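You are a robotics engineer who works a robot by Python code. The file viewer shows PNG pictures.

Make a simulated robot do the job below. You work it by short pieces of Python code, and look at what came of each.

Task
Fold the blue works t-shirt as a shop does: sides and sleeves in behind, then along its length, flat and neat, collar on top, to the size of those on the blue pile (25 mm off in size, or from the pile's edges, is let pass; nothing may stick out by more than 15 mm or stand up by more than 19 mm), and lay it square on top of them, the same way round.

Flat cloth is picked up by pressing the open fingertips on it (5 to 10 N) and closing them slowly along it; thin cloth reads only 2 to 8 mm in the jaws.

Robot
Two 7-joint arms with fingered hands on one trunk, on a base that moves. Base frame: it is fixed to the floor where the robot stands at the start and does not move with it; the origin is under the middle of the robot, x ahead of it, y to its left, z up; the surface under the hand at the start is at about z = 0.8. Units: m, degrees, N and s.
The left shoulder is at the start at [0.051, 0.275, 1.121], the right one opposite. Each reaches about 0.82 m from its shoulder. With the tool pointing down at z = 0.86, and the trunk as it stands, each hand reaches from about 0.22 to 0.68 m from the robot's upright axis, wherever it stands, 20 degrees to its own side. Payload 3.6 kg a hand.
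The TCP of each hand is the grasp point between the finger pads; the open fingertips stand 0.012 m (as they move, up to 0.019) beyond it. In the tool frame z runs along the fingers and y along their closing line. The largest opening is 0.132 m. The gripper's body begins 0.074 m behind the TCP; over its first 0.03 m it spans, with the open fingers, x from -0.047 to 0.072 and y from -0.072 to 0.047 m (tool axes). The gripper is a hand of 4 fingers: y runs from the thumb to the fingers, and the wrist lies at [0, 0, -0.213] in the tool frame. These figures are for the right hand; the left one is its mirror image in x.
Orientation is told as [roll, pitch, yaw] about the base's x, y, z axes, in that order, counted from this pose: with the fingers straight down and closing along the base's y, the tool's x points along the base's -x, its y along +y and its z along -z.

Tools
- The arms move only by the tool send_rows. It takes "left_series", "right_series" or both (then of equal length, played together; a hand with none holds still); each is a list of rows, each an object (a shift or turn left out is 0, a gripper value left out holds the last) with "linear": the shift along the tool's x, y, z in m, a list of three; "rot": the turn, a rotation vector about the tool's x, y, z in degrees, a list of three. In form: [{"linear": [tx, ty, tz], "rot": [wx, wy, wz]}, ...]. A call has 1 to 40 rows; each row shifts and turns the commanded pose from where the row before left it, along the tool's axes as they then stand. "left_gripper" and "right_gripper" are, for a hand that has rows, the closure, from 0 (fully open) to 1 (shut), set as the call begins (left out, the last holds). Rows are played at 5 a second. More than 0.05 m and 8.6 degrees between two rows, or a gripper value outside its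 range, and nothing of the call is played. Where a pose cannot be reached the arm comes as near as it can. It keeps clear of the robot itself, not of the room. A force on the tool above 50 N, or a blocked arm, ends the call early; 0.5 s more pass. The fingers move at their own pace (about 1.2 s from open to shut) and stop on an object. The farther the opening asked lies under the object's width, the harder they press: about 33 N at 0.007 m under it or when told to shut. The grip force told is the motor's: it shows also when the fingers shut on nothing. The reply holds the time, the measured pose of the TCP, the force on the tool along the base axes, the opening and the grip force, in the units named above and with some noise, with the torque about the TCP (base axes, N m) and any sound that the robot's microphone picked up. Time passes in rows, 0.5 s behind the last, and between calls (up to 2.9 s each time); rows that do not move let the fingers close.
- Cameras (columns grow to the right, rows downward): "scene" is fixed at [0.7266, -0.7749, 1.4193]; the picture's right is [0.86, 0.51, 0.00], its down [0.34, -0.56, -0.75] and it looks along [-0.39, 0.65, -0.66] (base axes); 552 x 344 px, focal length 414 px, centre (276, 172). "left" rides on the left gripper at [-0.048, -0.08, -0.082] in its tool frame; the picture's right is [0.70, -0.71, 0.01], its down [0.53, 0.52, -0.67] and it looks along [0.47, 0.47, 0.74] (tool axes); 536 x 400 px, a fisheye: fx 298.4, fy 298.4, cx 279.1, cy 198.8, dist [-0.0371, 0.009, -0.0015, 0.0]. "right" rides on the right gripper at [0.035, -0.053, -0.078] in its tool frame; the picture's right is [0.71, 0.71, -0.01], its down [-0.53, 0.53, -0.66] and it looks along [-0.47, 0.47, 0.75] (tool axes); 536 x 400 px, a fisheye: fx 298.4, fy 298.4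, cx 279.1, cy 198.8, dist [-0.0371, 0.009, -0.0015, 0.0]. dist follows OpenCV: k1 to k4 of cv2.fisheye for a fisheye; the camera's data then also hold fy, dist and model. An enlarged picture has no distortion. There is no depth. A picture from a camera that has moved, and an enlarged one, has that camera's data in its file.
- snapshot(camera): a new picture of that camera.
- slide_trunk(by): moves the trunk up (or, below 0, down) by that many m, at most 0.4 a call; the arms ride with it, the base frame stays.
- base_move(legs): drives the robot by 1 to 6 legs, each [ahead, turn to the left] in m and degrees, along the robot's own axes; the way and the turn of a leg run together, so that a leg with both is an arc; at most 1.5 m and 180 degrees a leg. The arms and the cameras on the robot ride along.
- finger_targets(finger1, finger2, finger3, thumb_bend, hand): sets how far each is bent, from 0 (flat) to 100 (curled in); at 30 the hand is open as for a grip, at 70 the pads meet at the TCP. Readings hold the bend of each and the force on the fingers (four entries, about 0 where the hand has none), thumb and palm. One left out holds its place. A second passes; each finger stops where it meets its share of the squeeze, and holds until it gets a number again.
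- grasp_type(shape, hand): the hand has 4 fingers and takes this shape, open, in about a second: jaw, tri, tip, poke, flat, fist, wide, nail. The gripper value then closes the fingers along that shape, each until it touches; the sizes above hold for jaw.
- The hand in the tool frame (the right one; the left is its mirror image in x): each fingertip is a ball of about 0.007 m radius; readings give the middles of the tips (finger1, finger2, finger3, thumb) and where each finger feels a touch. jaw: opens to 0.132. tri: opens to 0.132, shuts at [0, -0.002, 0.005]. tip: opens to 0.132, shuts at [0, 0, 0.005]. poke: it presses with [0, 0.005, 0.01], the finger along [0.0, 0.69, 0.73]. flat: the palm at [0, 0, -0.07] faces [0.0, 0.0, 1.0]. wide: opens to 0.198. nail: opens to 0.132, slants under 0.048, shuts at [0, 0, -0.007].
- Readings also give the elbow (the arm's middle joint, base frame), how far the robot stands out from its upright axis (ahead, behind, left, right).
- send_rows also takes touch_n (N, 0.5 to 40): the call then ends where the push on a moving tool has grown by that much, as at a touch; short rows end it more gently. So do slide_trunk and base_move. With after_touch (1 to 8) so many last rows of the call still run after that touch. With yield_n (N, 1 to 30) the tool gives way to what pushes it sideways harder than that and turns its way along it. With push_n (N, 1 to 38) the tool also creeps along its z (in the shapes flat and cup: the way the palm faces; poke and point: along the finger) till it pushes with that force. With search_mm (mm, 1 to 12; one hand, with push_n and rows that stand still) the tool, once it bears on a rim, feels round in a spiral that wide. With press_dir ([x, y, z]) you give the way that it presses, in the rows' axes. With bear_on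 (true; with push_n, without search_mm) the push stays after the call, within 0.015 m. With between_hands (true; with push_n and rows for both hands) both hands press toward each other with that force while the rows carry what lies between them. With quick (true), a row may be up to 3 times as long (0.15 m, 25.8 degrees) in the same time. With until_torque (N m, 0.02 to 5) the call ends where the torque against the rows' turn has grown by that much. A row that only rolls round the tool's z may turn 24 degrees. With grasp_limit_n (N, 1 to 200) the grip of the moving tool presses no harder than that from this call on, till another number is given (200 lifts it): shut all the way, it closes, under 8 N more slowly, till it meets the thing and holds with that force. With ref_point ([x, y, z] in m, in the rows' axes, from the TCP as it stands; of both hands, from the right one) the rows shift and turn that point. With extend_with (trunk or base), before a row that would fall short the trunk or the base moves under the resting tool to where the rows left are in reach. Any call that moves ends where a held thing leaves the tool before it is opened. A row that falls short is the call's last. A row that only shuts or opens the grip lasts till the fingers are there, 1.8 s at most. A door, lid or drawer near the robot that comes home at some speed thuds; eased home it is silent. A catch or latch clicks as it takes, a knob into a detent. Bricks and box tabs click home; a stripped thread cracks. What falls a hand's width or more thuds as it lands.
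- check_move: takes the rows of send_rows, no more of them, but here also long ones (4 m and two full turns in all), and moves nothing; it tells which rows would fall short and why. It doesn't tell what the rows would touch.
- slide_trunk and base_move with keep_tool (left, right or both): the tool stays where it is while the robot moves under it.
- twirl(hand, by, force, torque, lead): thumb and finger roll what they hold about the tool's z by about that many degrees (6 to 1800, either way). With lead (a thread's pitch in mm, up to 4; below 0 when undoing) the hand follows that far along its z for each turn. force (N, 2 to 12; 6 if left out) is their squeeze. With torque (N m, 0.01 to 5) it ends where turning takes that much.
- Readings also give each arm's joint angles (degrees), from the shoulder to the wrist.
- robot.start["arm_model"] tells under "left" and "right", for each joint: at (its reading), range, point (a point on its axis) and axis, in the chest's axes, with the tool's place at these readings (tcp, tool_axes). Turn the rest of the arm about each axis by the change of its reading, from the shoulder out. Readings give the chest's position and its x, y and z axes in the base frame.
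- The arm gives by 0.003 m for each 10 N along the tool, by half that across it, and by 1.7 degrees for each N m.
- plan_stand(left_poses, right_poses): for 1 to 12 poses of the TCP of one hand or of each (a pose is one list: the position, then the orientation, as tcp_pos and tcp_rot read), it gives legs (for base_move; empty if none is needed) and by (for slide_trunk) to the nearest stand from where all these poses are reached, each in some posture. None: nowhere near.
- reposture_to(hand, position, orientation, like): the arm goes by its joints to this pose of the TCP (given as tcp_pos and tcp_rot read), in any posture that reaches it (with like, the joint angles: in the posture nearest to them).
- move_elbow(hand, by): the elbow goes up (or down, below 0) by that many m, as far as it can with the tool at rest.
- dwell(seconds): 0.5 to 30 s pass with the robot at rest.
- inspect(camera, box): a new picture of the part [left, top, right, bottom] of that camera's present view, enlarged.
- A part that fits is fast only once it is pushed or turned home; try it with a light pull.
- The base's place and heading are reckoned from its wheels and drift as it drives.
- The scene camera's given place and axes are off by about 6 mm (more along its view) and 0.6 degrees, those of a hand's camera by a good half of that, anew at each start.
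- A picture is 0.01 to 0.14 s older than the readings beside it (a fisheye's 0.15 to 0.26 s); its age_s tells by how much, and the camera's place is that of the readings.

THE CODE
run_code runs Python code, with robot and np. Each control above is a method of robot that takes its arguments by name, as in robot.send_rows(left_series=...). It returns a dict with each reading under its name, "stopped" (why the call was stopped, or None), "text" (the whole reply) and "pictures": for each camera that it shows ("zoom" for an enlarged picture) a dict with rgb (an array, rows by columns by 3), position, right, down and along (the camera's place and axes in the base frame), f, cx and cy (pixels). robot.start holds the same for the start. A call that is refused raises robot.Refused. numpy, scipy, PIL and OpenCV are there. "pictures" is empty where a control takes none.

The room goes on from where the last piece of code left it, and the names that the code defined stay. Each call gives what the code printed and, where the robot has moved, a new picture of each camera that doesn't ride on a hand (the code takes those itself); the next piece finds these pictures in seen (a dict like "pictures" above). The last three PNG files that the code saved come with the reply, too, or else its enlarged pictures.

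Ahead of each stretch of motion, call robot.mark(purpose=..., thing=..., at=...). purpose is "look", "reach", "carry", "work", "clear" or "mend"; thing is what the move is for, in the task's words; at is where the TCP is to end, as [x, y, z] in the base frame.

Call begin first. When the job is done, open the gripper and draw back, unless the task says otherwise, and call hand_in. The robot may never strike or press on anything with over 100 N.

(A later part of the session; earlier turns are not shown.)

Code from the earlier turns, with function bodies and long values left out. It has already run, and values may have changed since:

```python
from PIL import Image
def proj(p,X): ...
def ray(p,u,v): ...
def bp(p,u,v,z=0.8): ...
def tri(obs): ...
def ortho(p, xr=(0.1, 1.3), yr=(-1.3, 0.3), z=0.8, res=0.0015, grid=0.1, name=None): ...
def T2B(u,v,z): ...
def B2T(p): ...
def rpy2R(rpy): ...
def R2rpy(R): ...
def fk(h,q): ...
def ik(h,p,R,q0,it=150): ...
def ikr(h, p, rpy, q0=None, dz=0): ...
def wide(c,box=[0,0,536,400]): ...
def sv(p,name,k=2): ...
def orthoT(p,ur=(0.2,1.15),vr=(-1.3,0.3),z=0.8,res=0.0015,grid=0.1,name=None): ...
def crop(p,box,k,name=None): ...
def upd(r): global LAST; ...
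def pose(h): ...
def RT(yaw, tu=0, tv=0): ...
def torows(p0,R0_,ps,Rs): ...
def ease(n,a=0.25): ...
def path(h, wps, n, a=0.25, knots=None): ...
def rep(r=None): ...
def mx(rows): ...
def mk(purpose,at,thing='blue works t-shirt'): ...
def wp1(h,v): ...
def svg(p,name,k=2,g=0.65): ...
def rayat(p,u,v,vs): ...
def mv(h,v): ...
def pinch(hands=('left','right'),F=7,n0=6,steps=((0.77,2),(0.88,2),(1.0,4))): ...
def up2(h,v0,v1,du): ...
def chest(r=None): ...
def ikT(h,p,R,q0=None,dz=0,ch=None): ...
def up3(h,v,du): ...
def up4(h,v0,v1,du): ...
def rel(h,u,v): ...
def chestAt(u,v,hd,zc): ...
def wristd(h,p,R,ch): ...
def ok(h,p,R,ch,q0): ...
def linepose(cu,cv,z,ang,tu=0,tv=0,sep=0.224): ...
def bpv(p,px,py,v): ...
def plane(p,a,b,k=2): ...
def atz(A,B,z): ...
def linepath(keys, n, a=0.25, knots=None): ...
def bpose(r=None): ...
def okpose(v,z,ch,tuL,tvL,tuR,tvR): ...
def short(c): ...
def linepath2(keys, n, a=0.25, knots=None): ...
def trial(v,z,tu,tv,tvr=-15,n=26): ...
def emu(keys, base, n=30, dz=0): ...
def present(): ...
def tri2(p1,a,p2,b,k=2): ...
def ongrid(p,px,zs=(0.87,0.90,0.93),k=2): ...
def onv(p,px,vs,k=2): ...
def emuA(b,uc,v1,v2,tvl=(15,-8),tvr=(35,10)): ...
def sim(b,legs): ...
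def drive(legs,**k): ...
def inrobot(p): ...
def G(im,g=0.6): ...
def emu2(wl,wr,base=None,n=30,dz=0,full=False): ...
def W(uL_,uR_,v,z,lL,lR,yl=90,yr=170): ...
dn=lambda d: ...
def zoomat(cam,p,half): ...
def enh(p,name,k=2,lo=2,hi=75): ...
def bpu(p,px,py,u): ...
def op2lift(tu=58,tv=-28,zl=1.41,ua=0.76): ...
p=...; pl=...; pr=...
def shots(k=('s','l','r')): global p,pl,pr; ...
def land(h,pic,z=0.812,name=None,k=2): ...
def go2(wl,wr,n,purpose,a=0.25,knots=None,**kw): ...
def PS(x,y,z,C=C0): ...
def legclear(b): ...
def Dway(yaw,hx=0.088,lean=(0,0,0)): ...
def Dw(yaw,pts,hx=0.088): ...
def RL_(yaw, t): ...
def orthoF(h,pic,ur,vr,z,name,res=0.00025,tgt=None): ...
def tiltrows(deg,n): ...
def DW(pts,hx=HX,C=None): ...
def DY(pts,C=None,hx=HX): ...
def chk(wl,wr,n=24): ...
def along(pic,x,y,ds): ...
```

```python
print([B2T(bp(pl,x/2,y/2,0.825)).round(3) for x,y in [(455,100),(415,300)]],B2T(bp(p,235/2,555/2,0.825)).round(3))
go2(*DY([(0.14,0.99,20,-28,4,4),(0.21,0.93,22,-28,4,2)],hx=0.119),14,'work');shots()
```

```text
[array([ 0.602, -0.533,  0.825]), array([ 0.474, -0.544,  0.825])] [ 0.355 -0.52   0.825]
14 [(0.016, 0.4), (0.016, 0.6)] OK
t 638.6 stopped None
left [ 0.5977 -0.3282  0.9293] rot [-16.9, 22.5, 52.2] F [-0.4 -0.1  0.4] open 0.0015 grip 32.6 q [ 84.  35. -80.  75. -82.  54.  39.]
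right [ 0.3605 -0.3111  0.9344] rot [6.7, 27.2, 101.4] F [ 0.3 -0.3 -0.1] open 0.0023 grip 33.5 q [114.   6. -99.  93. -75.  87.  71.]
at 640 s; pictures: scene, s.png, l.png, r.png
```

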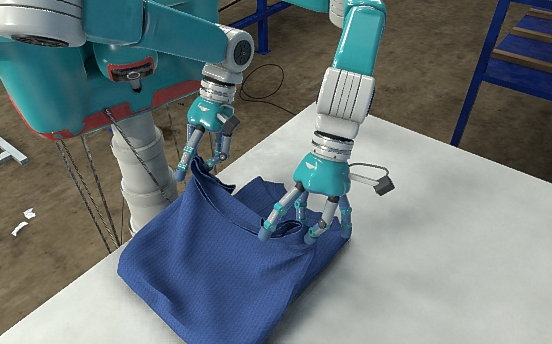

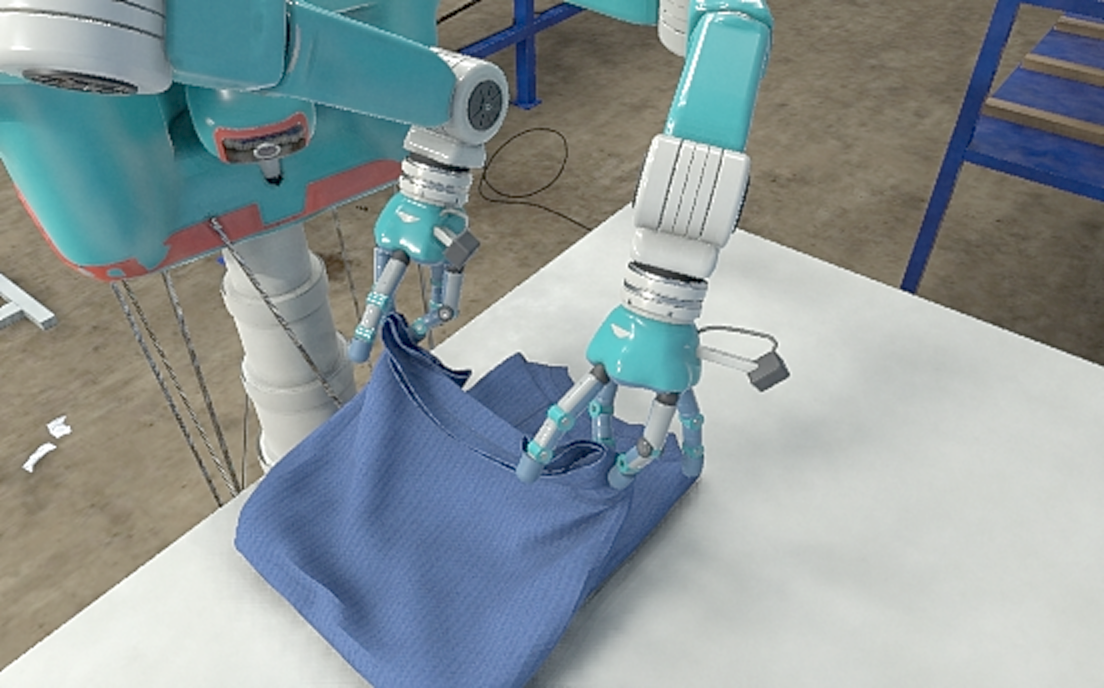

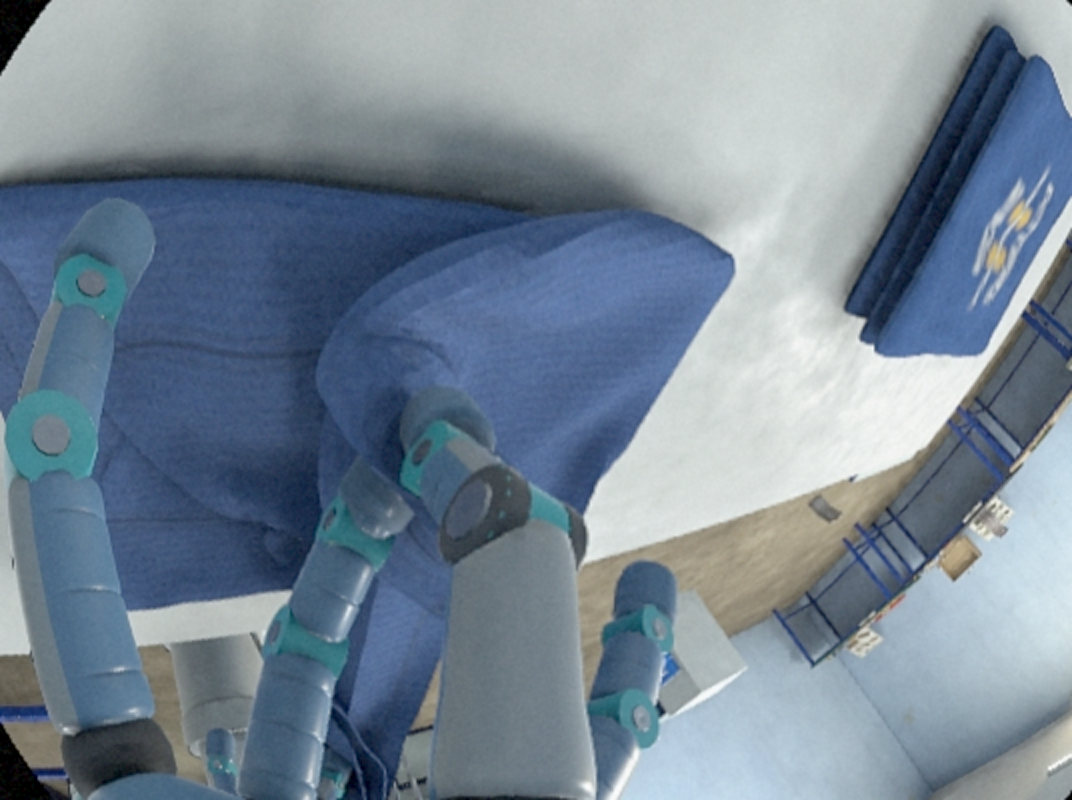

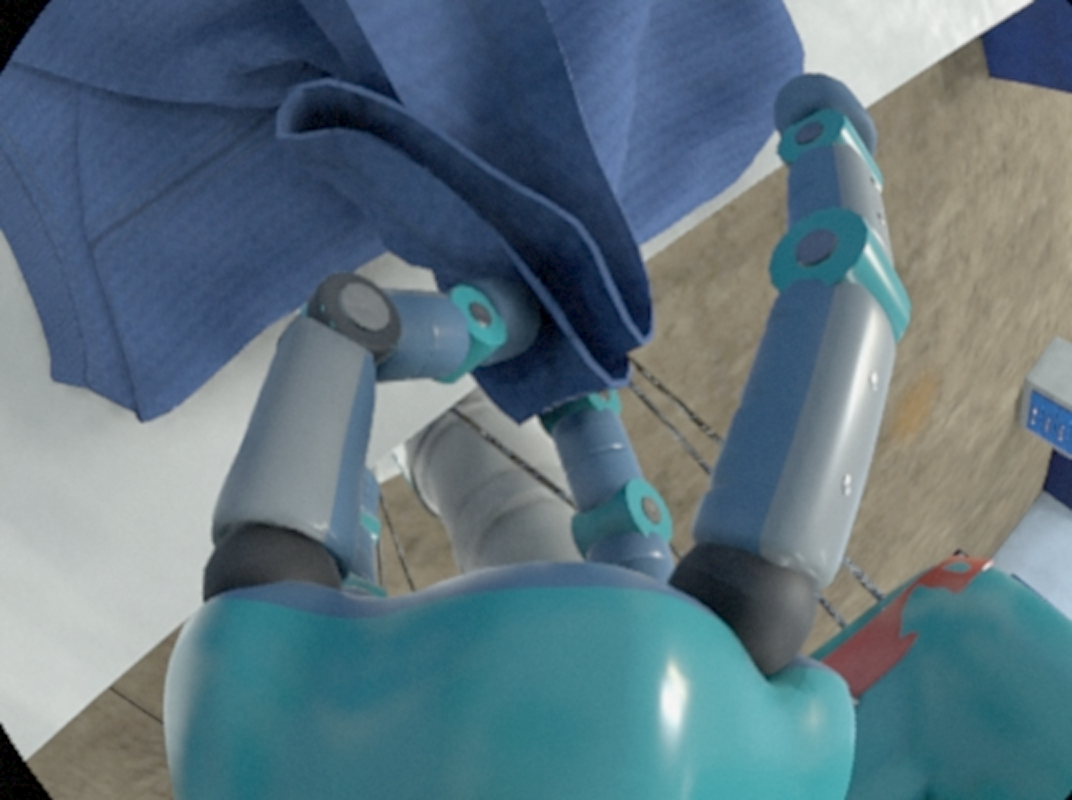

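```python
print('near corner',tri2(p,(236,545),pr,(803,50)))
for z in (0.815,0.83,0.85):
    print(z,'S',[B2T(bp(p,x/2,y/2,z)).round(3)[:2] for x,y in [(236,545),(246,495),(290,450),(350,395),(300,612),(375,686),(535,675),(590,595)]])
    print(z,'L',[B2T(bp(pl,x/2,y/2,z)).round(3)[:2] for x,y in [(733,265),(635,210),(530,212),(300,180),(660,395),(600,485)]])
    print(z,'R',[B2T(bp(pr,x/2,y/2,z)).round(3)[:2] for x,y in [(803,50),(775,140),(700,205),(645,242),(380,252),(145,420)]])
im=G(orthoT(p,ur=(0.28,0.72),vr=(-0.62,-0.1),z=0.83,res=0.0006,grid=0.05));Image.fromarray(im).save('o2.png')
im=G(orthoT(pl,ur=(0.28,0.72),vr=(-0.62,-0.1),z=0.82,res=0.0006,grid=0.05));Image.fromarray(im).save('o1.png')
im=G(orthoT(pr,ur=(0.26,0.70),vr=(-0.62,-0.1),z=0.82,res=0.0006,grid=0.05));Image.fromarray(im).save('o3.png')
```

```text
near corner (array([ 0.351, -0.517,  0.834]), np.float64(0.006))
0.815 S [array([ 0.339, -0.511]), array([ 0.3  , -0.472]), array([ 0.288, -0.412]), array([ 0.276, -0.325]), array([ 0.434, -0.518]), array([ 0.528, -0.524]), array([ 0.618, -0.442]), array([ 0.61 , -0.361])]
0.815 L [array([ 0.588, -0.541]), array([ 0.612, -0.458]), array([ 0.606, -0.406]), array([ 0.615, -0.313]), array([ 0.493, -0.535]), array([ 0.412, -0.523])]
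0.815 R [array([ 0.341, -0.539]), array([ 0.305, -0.495]), array([ 0.3  , -0.435]), array([ 0.301, -0.4  ]), array([ 0.369, -0.302]), array([ 0.384, -0.179])]
0.83 S [array([ 0.351, -0.515]), array([ 0.313, -0.477]), array([ 0.301, -0.418]), array([ 0.29 , -0.334]), array([ 0.444, -0.522]), array([ 0.535, -0.527]), array([ 0.623, -0.448]), array([ 0.615, -0.369])]
0.83 L [array([ 0.596, -0.521]), array([ 0.618, -0.445]), array([ 0.612, -0.397]), array([ 0.621, -0.311]), array([ 0.508, -0.516]), array([ 0.433, -0.505])]
0.83 R [array([ 0.346, -0.523]), array([ 0.313, -0.482]), array([ 0.308, -0.427]), array([ 0.309, -0.394]), array([ 0.373, -0.302]), array([ 0.386, -0.188])]
0.85 S [array([ 0.367, -0.521]), array([ 0.33 , -0.484]), array([ 0.319, -0.427]), array([ 0.307, -0.345]), array([ 0.456, -0.528]), array([ 0.545, -0.532]), array([ 0.629, -0.456]), array([ 0.622, -0.379])]
0.85 L [array([ 0.607, -0.495]), array([ 0.626, -0.427]), array([ 0.621, -0.384]), array([ 0.628, -0.308]), array([ 0.529, -0.49 ]), array([ 0.462, -0.48 ])]
0.85 R [array([ 0.353, -0.503]), array([ 0.323, -0.466]), array([ 0.319, -0.415]), array([ 0.32 , -0.386]), array([ 0.378, -0.302]), array([ 0.39 , -0.198])]
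at 640 s; pictures: o2.png, o1.png, o3.png
```

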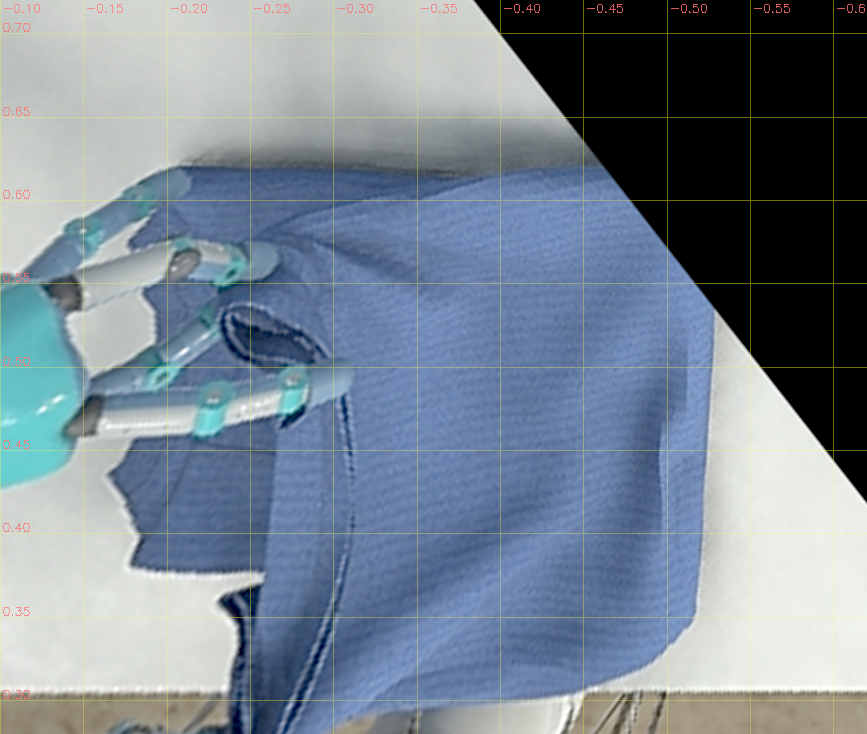

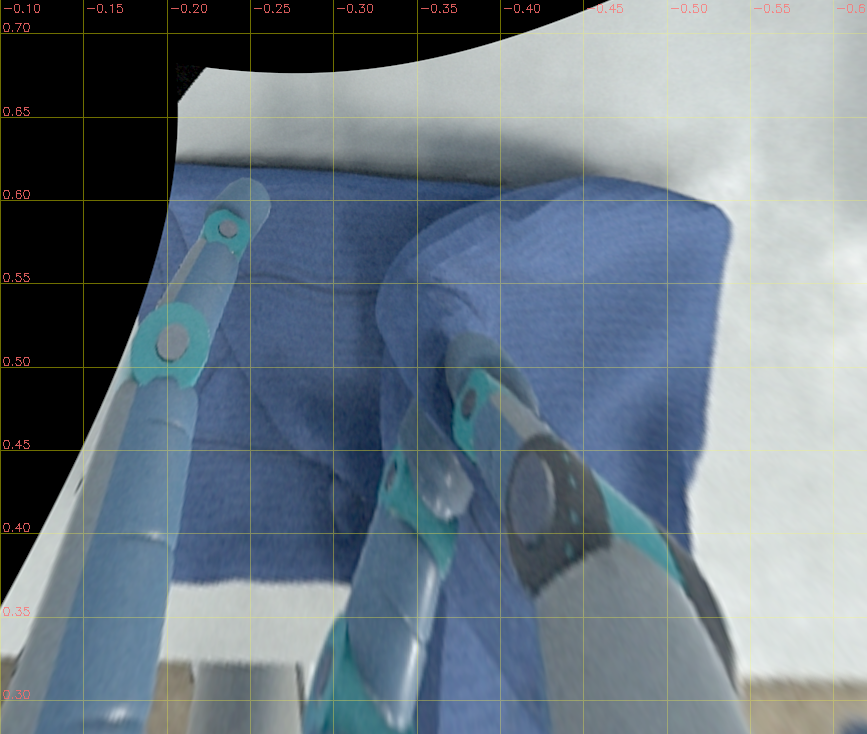

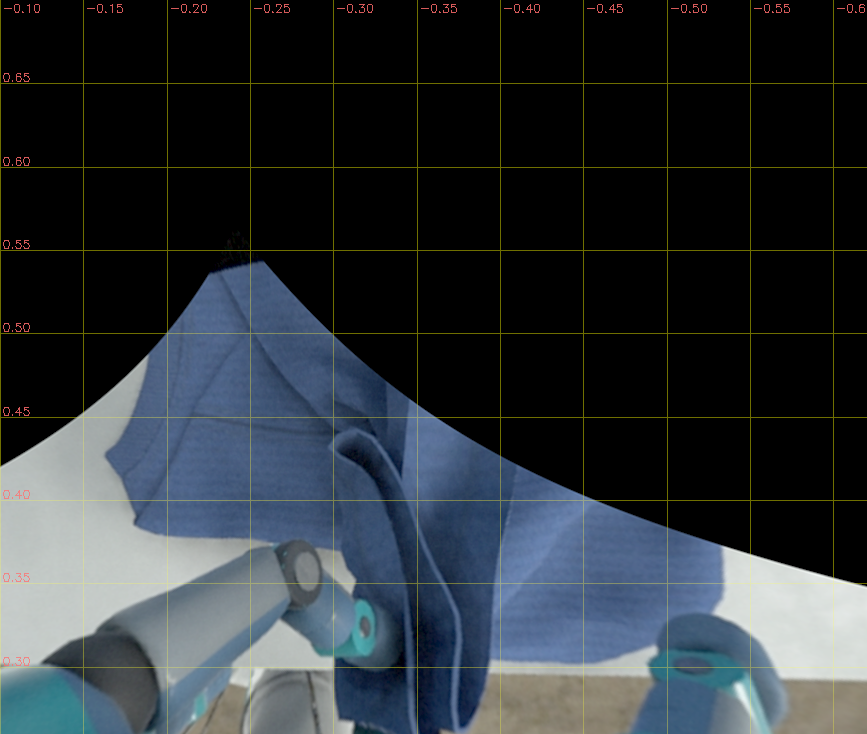

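```python
import os,glob,time
for f in sorted(glob.glob('*.png'),key=os.path.getmtime)[-25:]: print(f,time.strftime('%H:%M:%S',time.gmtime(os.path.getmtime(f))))
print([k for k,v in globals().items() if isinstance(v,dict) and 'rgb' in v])
zs=wide('scene',[105,150,365,344]);svg(zs,'zs.png',k=2)
zl=wide('left',[110,70,400,400]);svg(zl,'zl.png',k=2)
zr=wide('right',[100,0,430,230]);svg(zr,'zr.png',k=2)
```

```text
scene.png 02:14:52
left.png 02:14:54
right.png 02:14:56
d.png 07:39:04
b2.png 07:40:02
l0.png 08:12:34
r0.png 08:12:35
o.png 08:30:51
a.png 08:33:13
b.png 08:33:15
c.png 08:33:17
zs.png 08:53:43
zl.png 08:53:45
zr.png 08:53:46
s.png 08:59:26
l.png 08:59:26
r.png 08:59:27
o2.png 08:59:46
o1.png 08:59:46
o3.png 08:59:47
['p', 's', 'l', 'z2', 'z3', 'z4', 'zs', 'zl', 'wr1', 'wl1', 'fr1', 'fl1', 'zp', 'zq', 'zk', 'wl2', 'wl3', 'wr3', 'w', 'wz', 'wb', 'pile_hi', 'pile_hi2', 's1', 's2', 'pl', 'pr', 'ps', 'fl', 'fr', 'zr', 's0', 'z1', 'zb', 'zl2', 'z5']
at 642 s; pictures: zs.png, zl.png, zr.png
```

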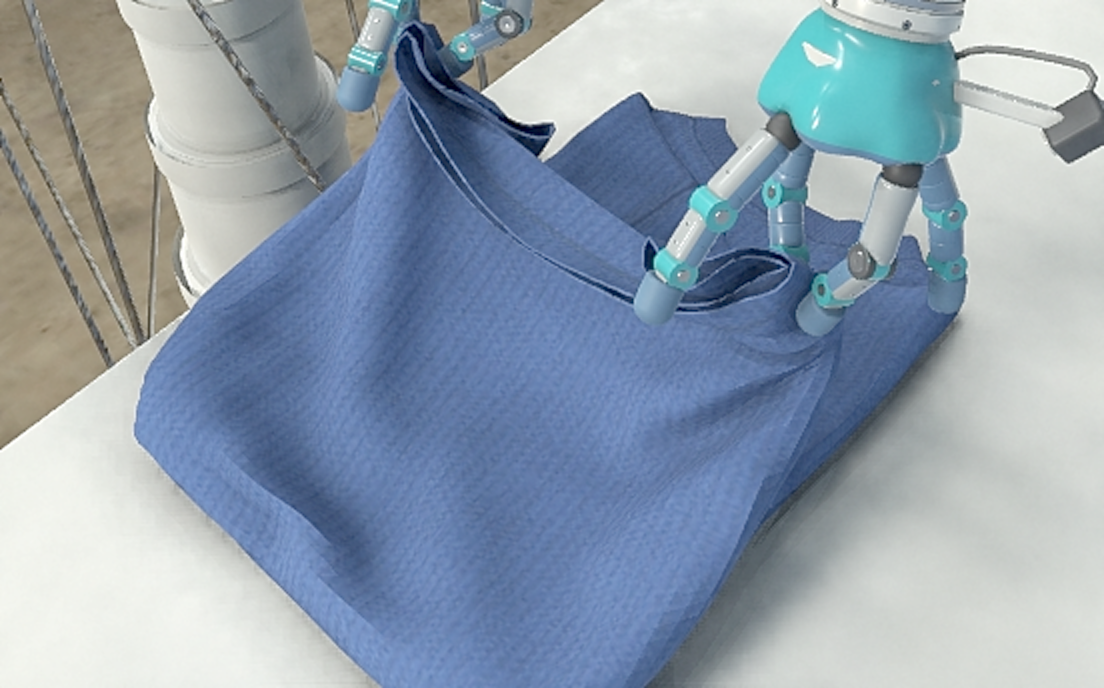

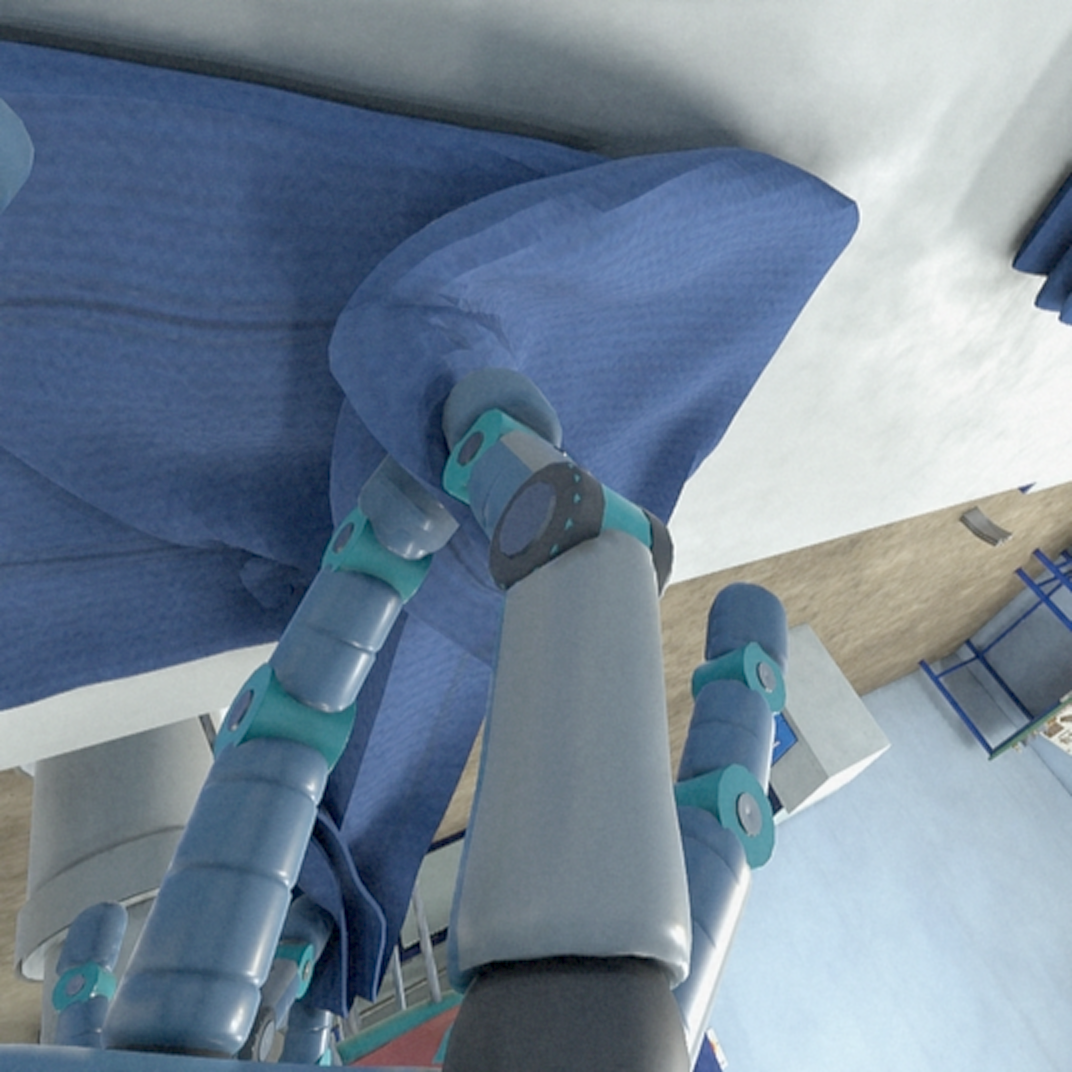

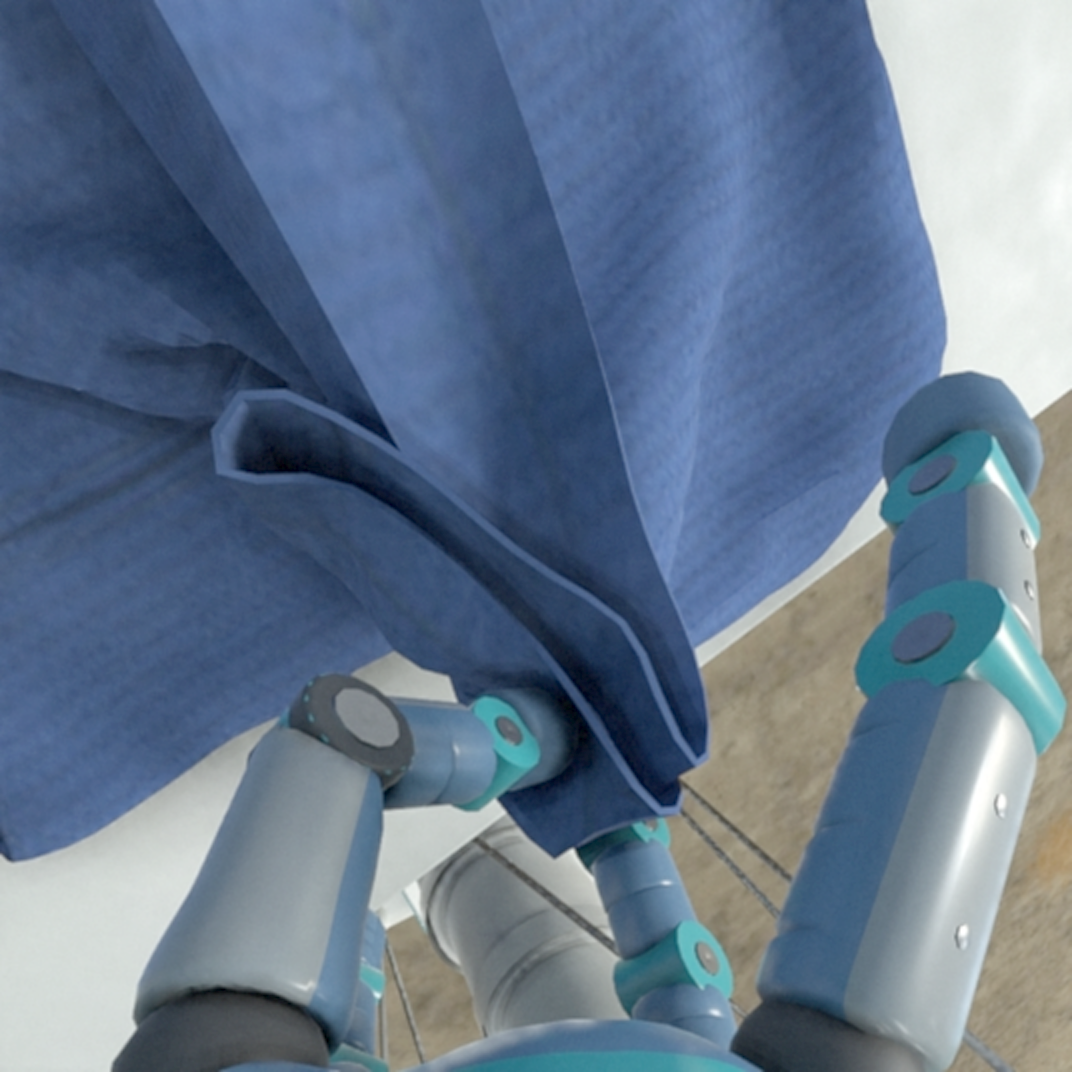

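View /tmp/nonexistent.png

```text
The path /tmp/nonexistent.png does not exist. Please provide a valid path.
```

```python
print(os.getcwd())
for n in 'abc':
    Image.open(n+'.png').save('old_'+n+'.png')
```

```text
/workdir/runs/start0
at 642 s; pictures: old_a.png, old_b.png, old_c.png
```

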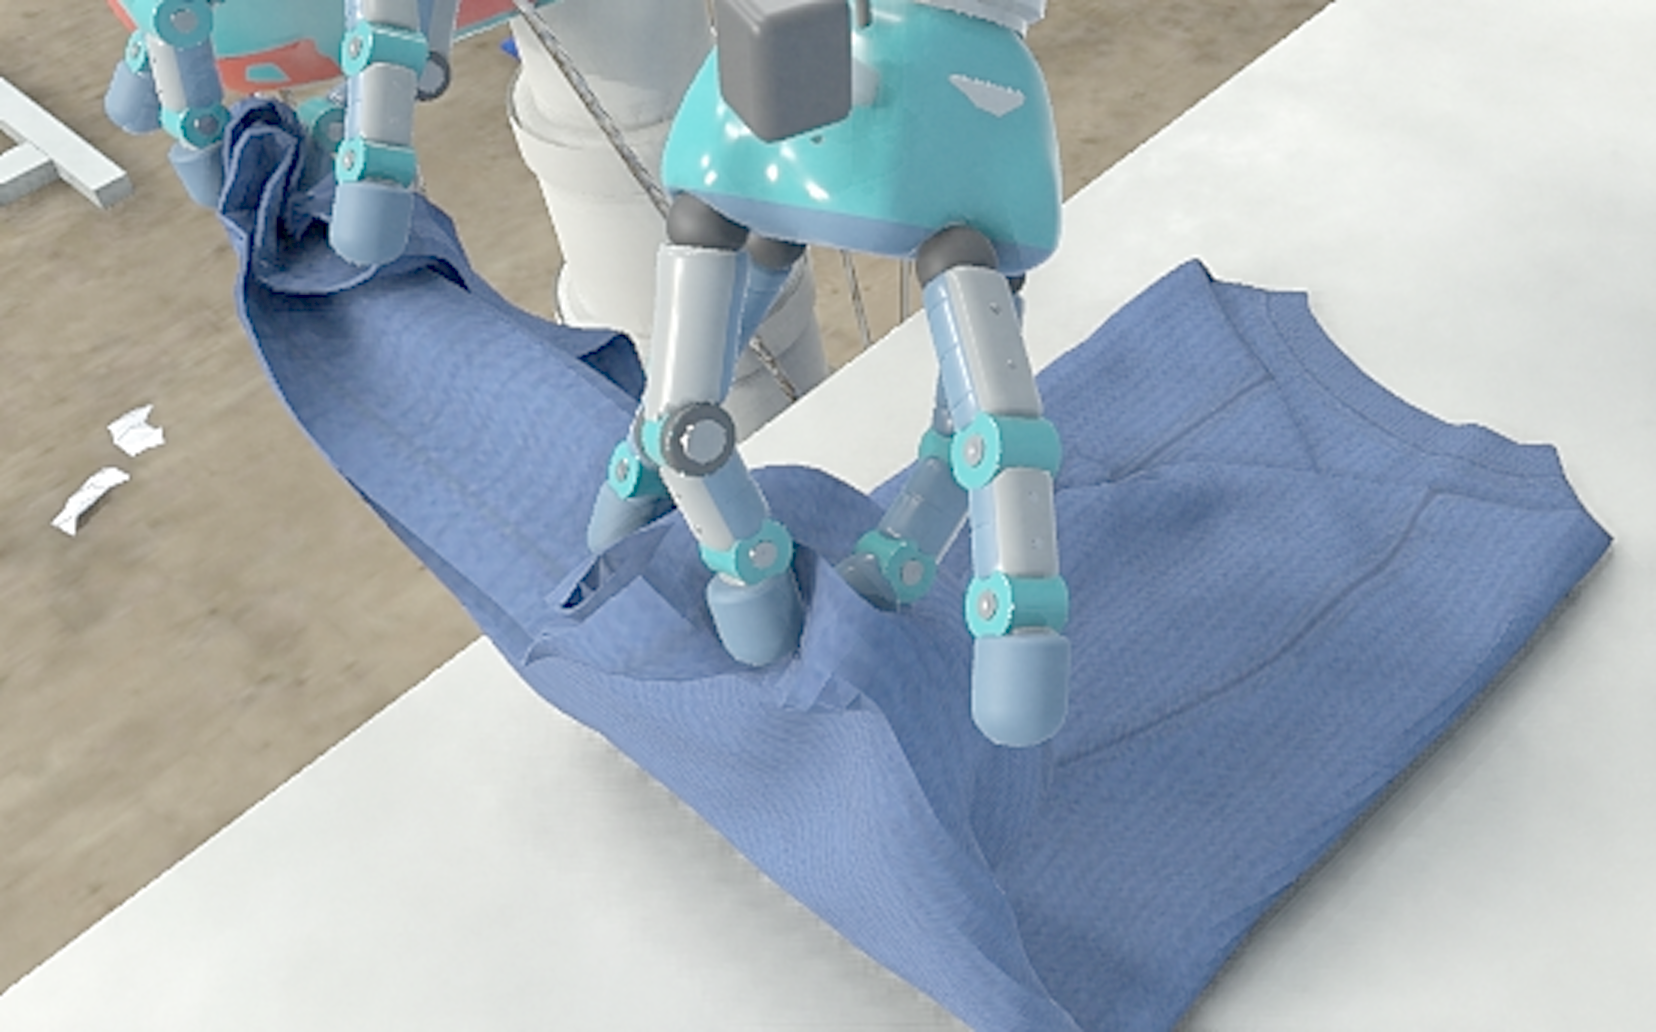

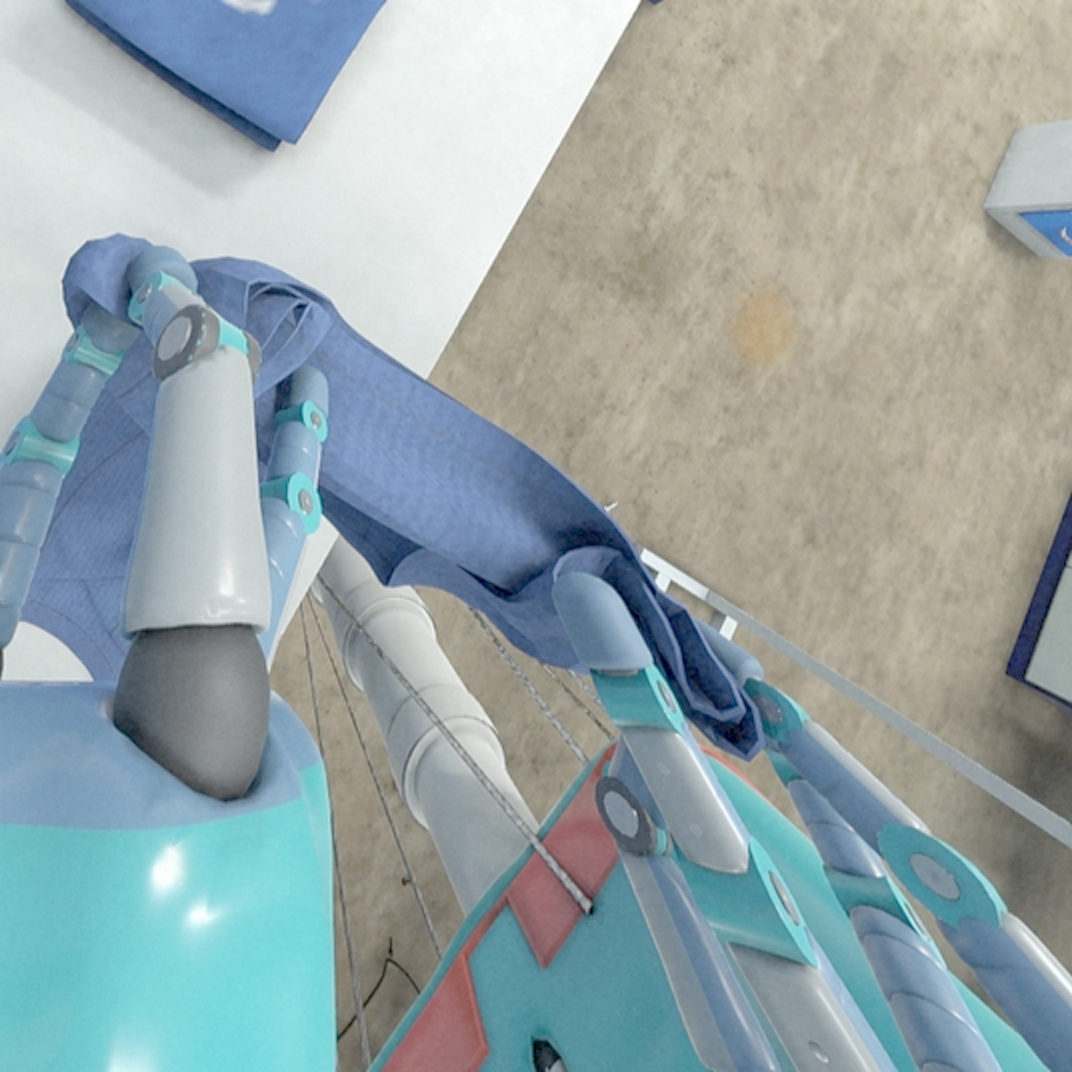

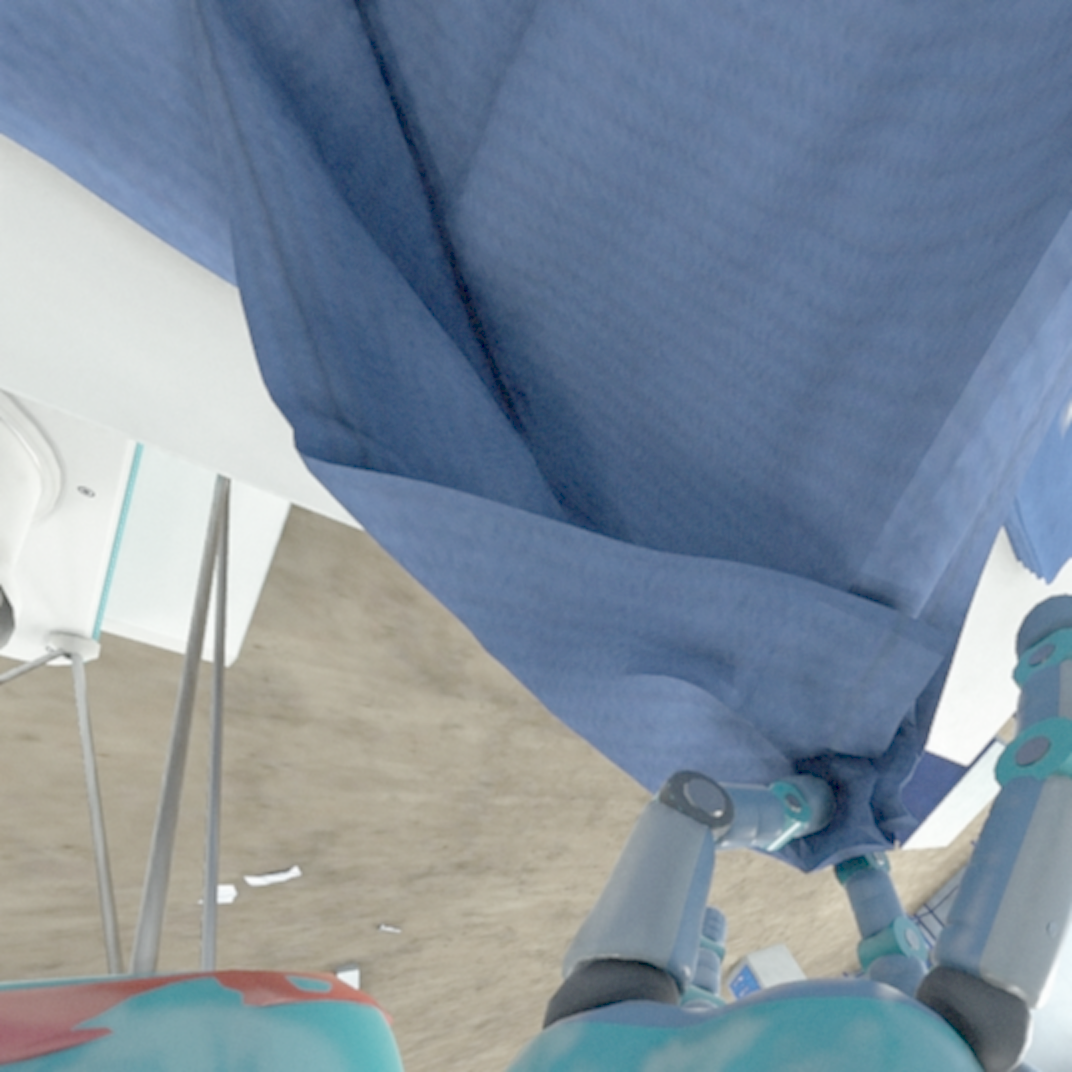

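View /workdir/runs/start0/o.png

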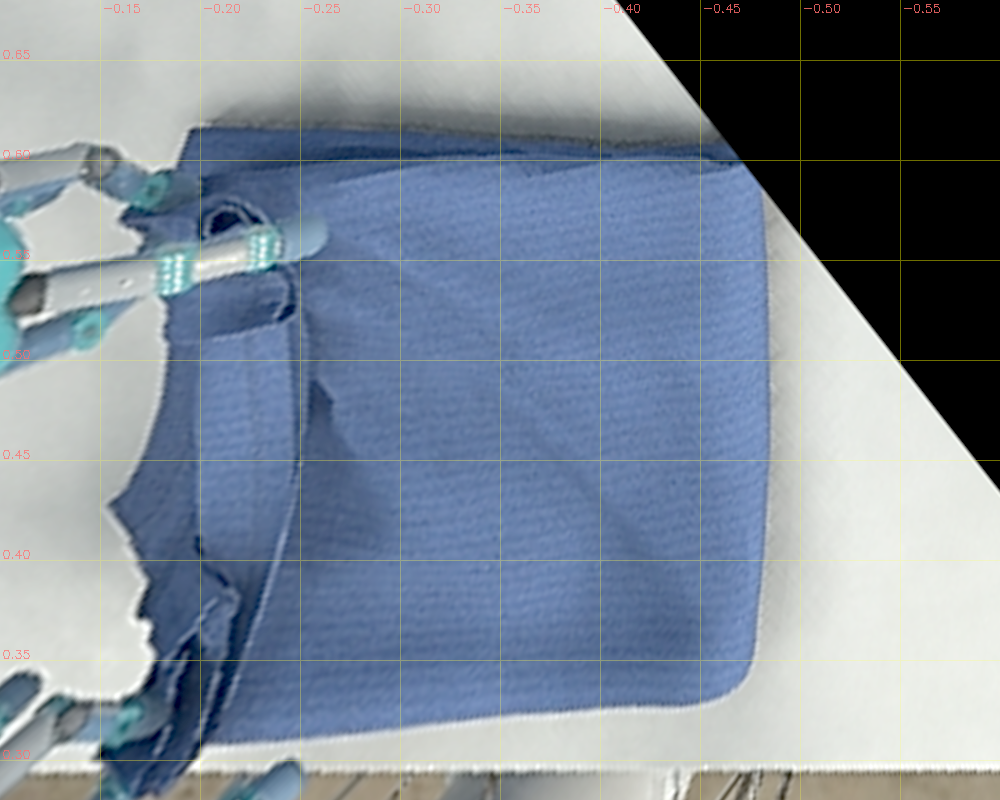

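```python
go2(*DY([(0.255,0.892,22,-27,4,2),(0.283,0.866,22,-25,4,2)],hx=0.121),10,'work');shots(('s','r'))
im=G(orthoT(p,ur=(0.28,0.72),vr=(-0.62,-0.1),z=0.835,res=0.0006,grid=0.05));Image.fromarray(im).save('o2.png')
```

```text
10 [(0.013, 0.7), (0.013, 0.7)] right hand would fall short: row 6, 8, 9 (row 6: the arm would meet the robot's body; short by 0.004 m and 0.0 degrees; the last pose is in reach with the trunk moved by -0.25 m; with extend_with the robot looks for a place from which the rows are in reach)
at 642 s; pictures: scene, s.png, r.png, o2.png
```

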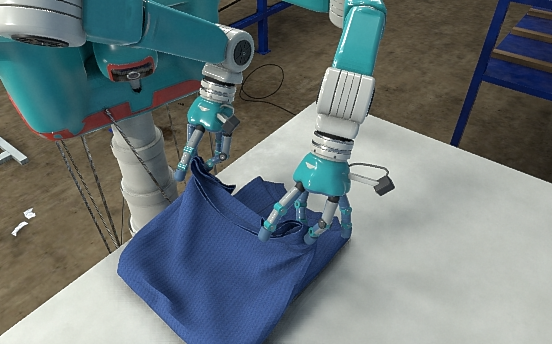

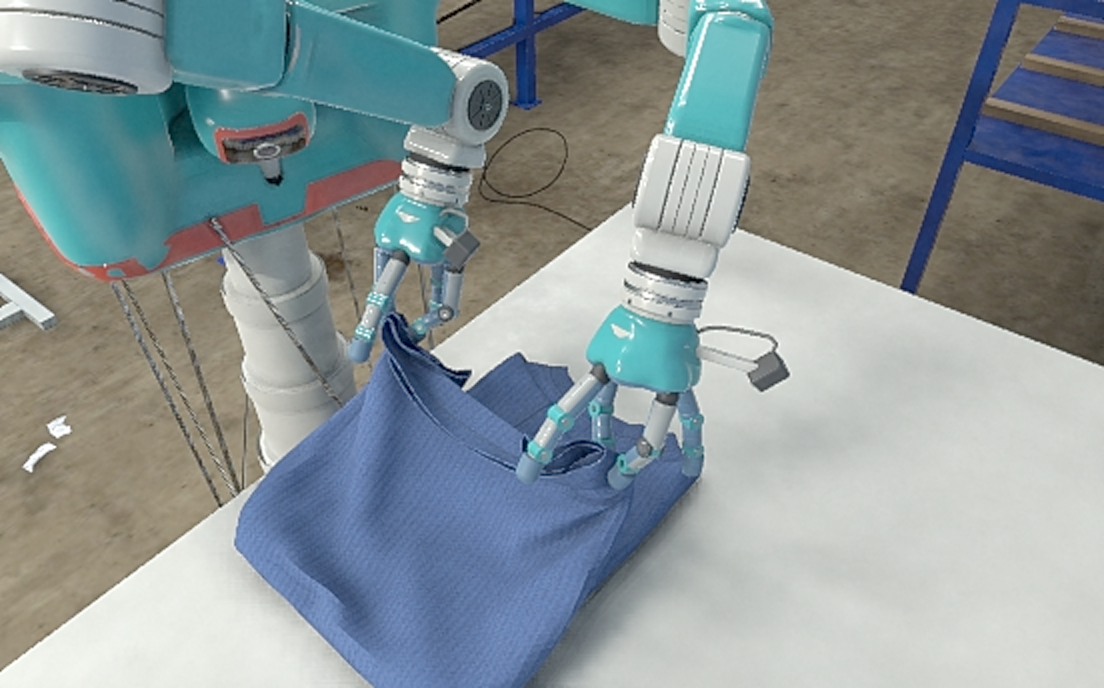

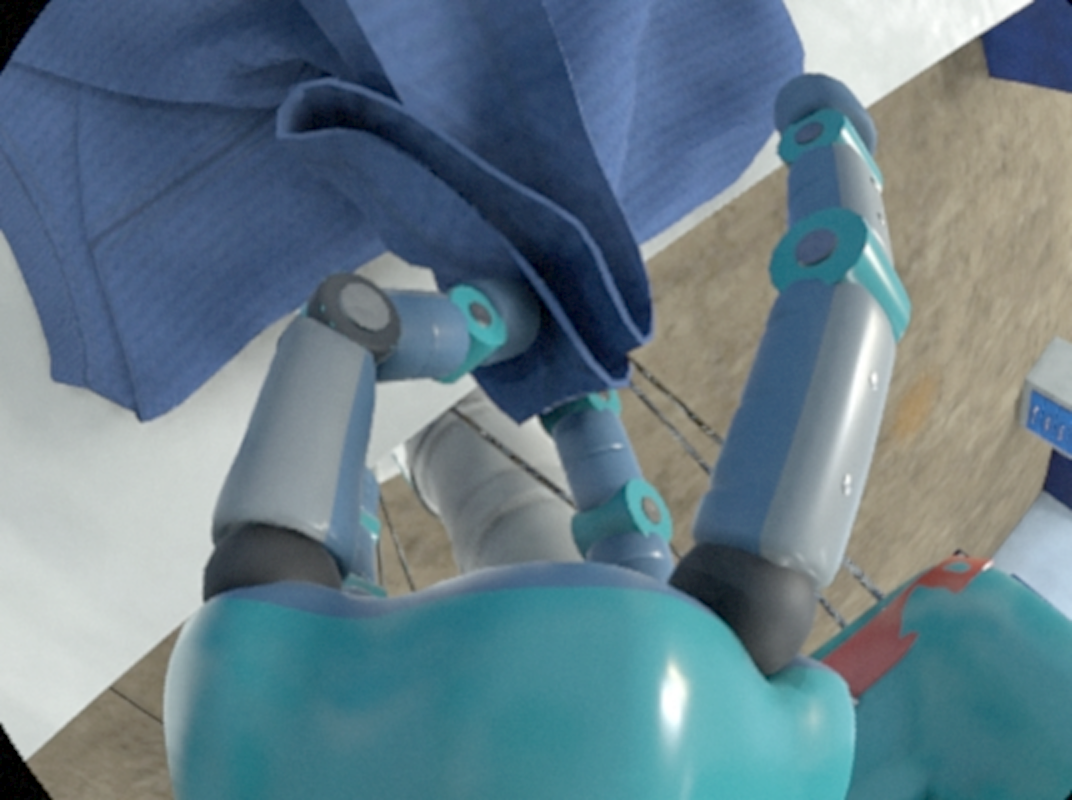

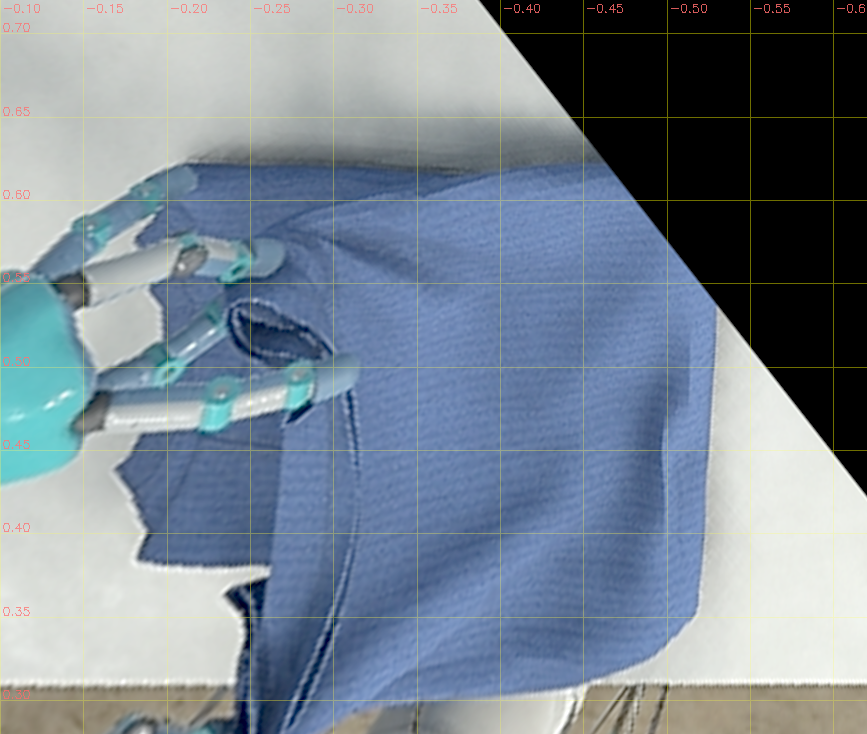

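```python
ok=go2(*DY([(0.255,0.892,22,-21,4,0),(0.283,0.864,22,-16,4,-2)],hx=0.121),10,'work')
if ok:
    shots(('s','r'))
    im=G(orthoT(p,ur=(0.28,0.72),vr=(-0.62,-0.1),z=0.835,res=0.0006,grid=0.05));Image.fromarray(im).save('o2.png')
```

```text
10 [(0.013, 1.6), (0.013, 1.8)] OK
t 644.6 stopped None
left [ 0.6035 -0.2559  0.8629] rot [-11.1, 13.0, 55.3] F [-0.6 -0.3  0.3] open 0.0015 grip 33.0 q [ 81.  38. -86.  76. -86.  57.  39.]
right [ 0.3616 -0.2387  0.868 ] rot [7.3, 14.7, 102.5] F [ 0.9 -0.6 -0.1] open 0.0023 grip 32.8 q [ 96.  -2. -91.  79. -87.  88.  67.]
at 645 s; pictures: scene, s.png, r.png, o2.png
```

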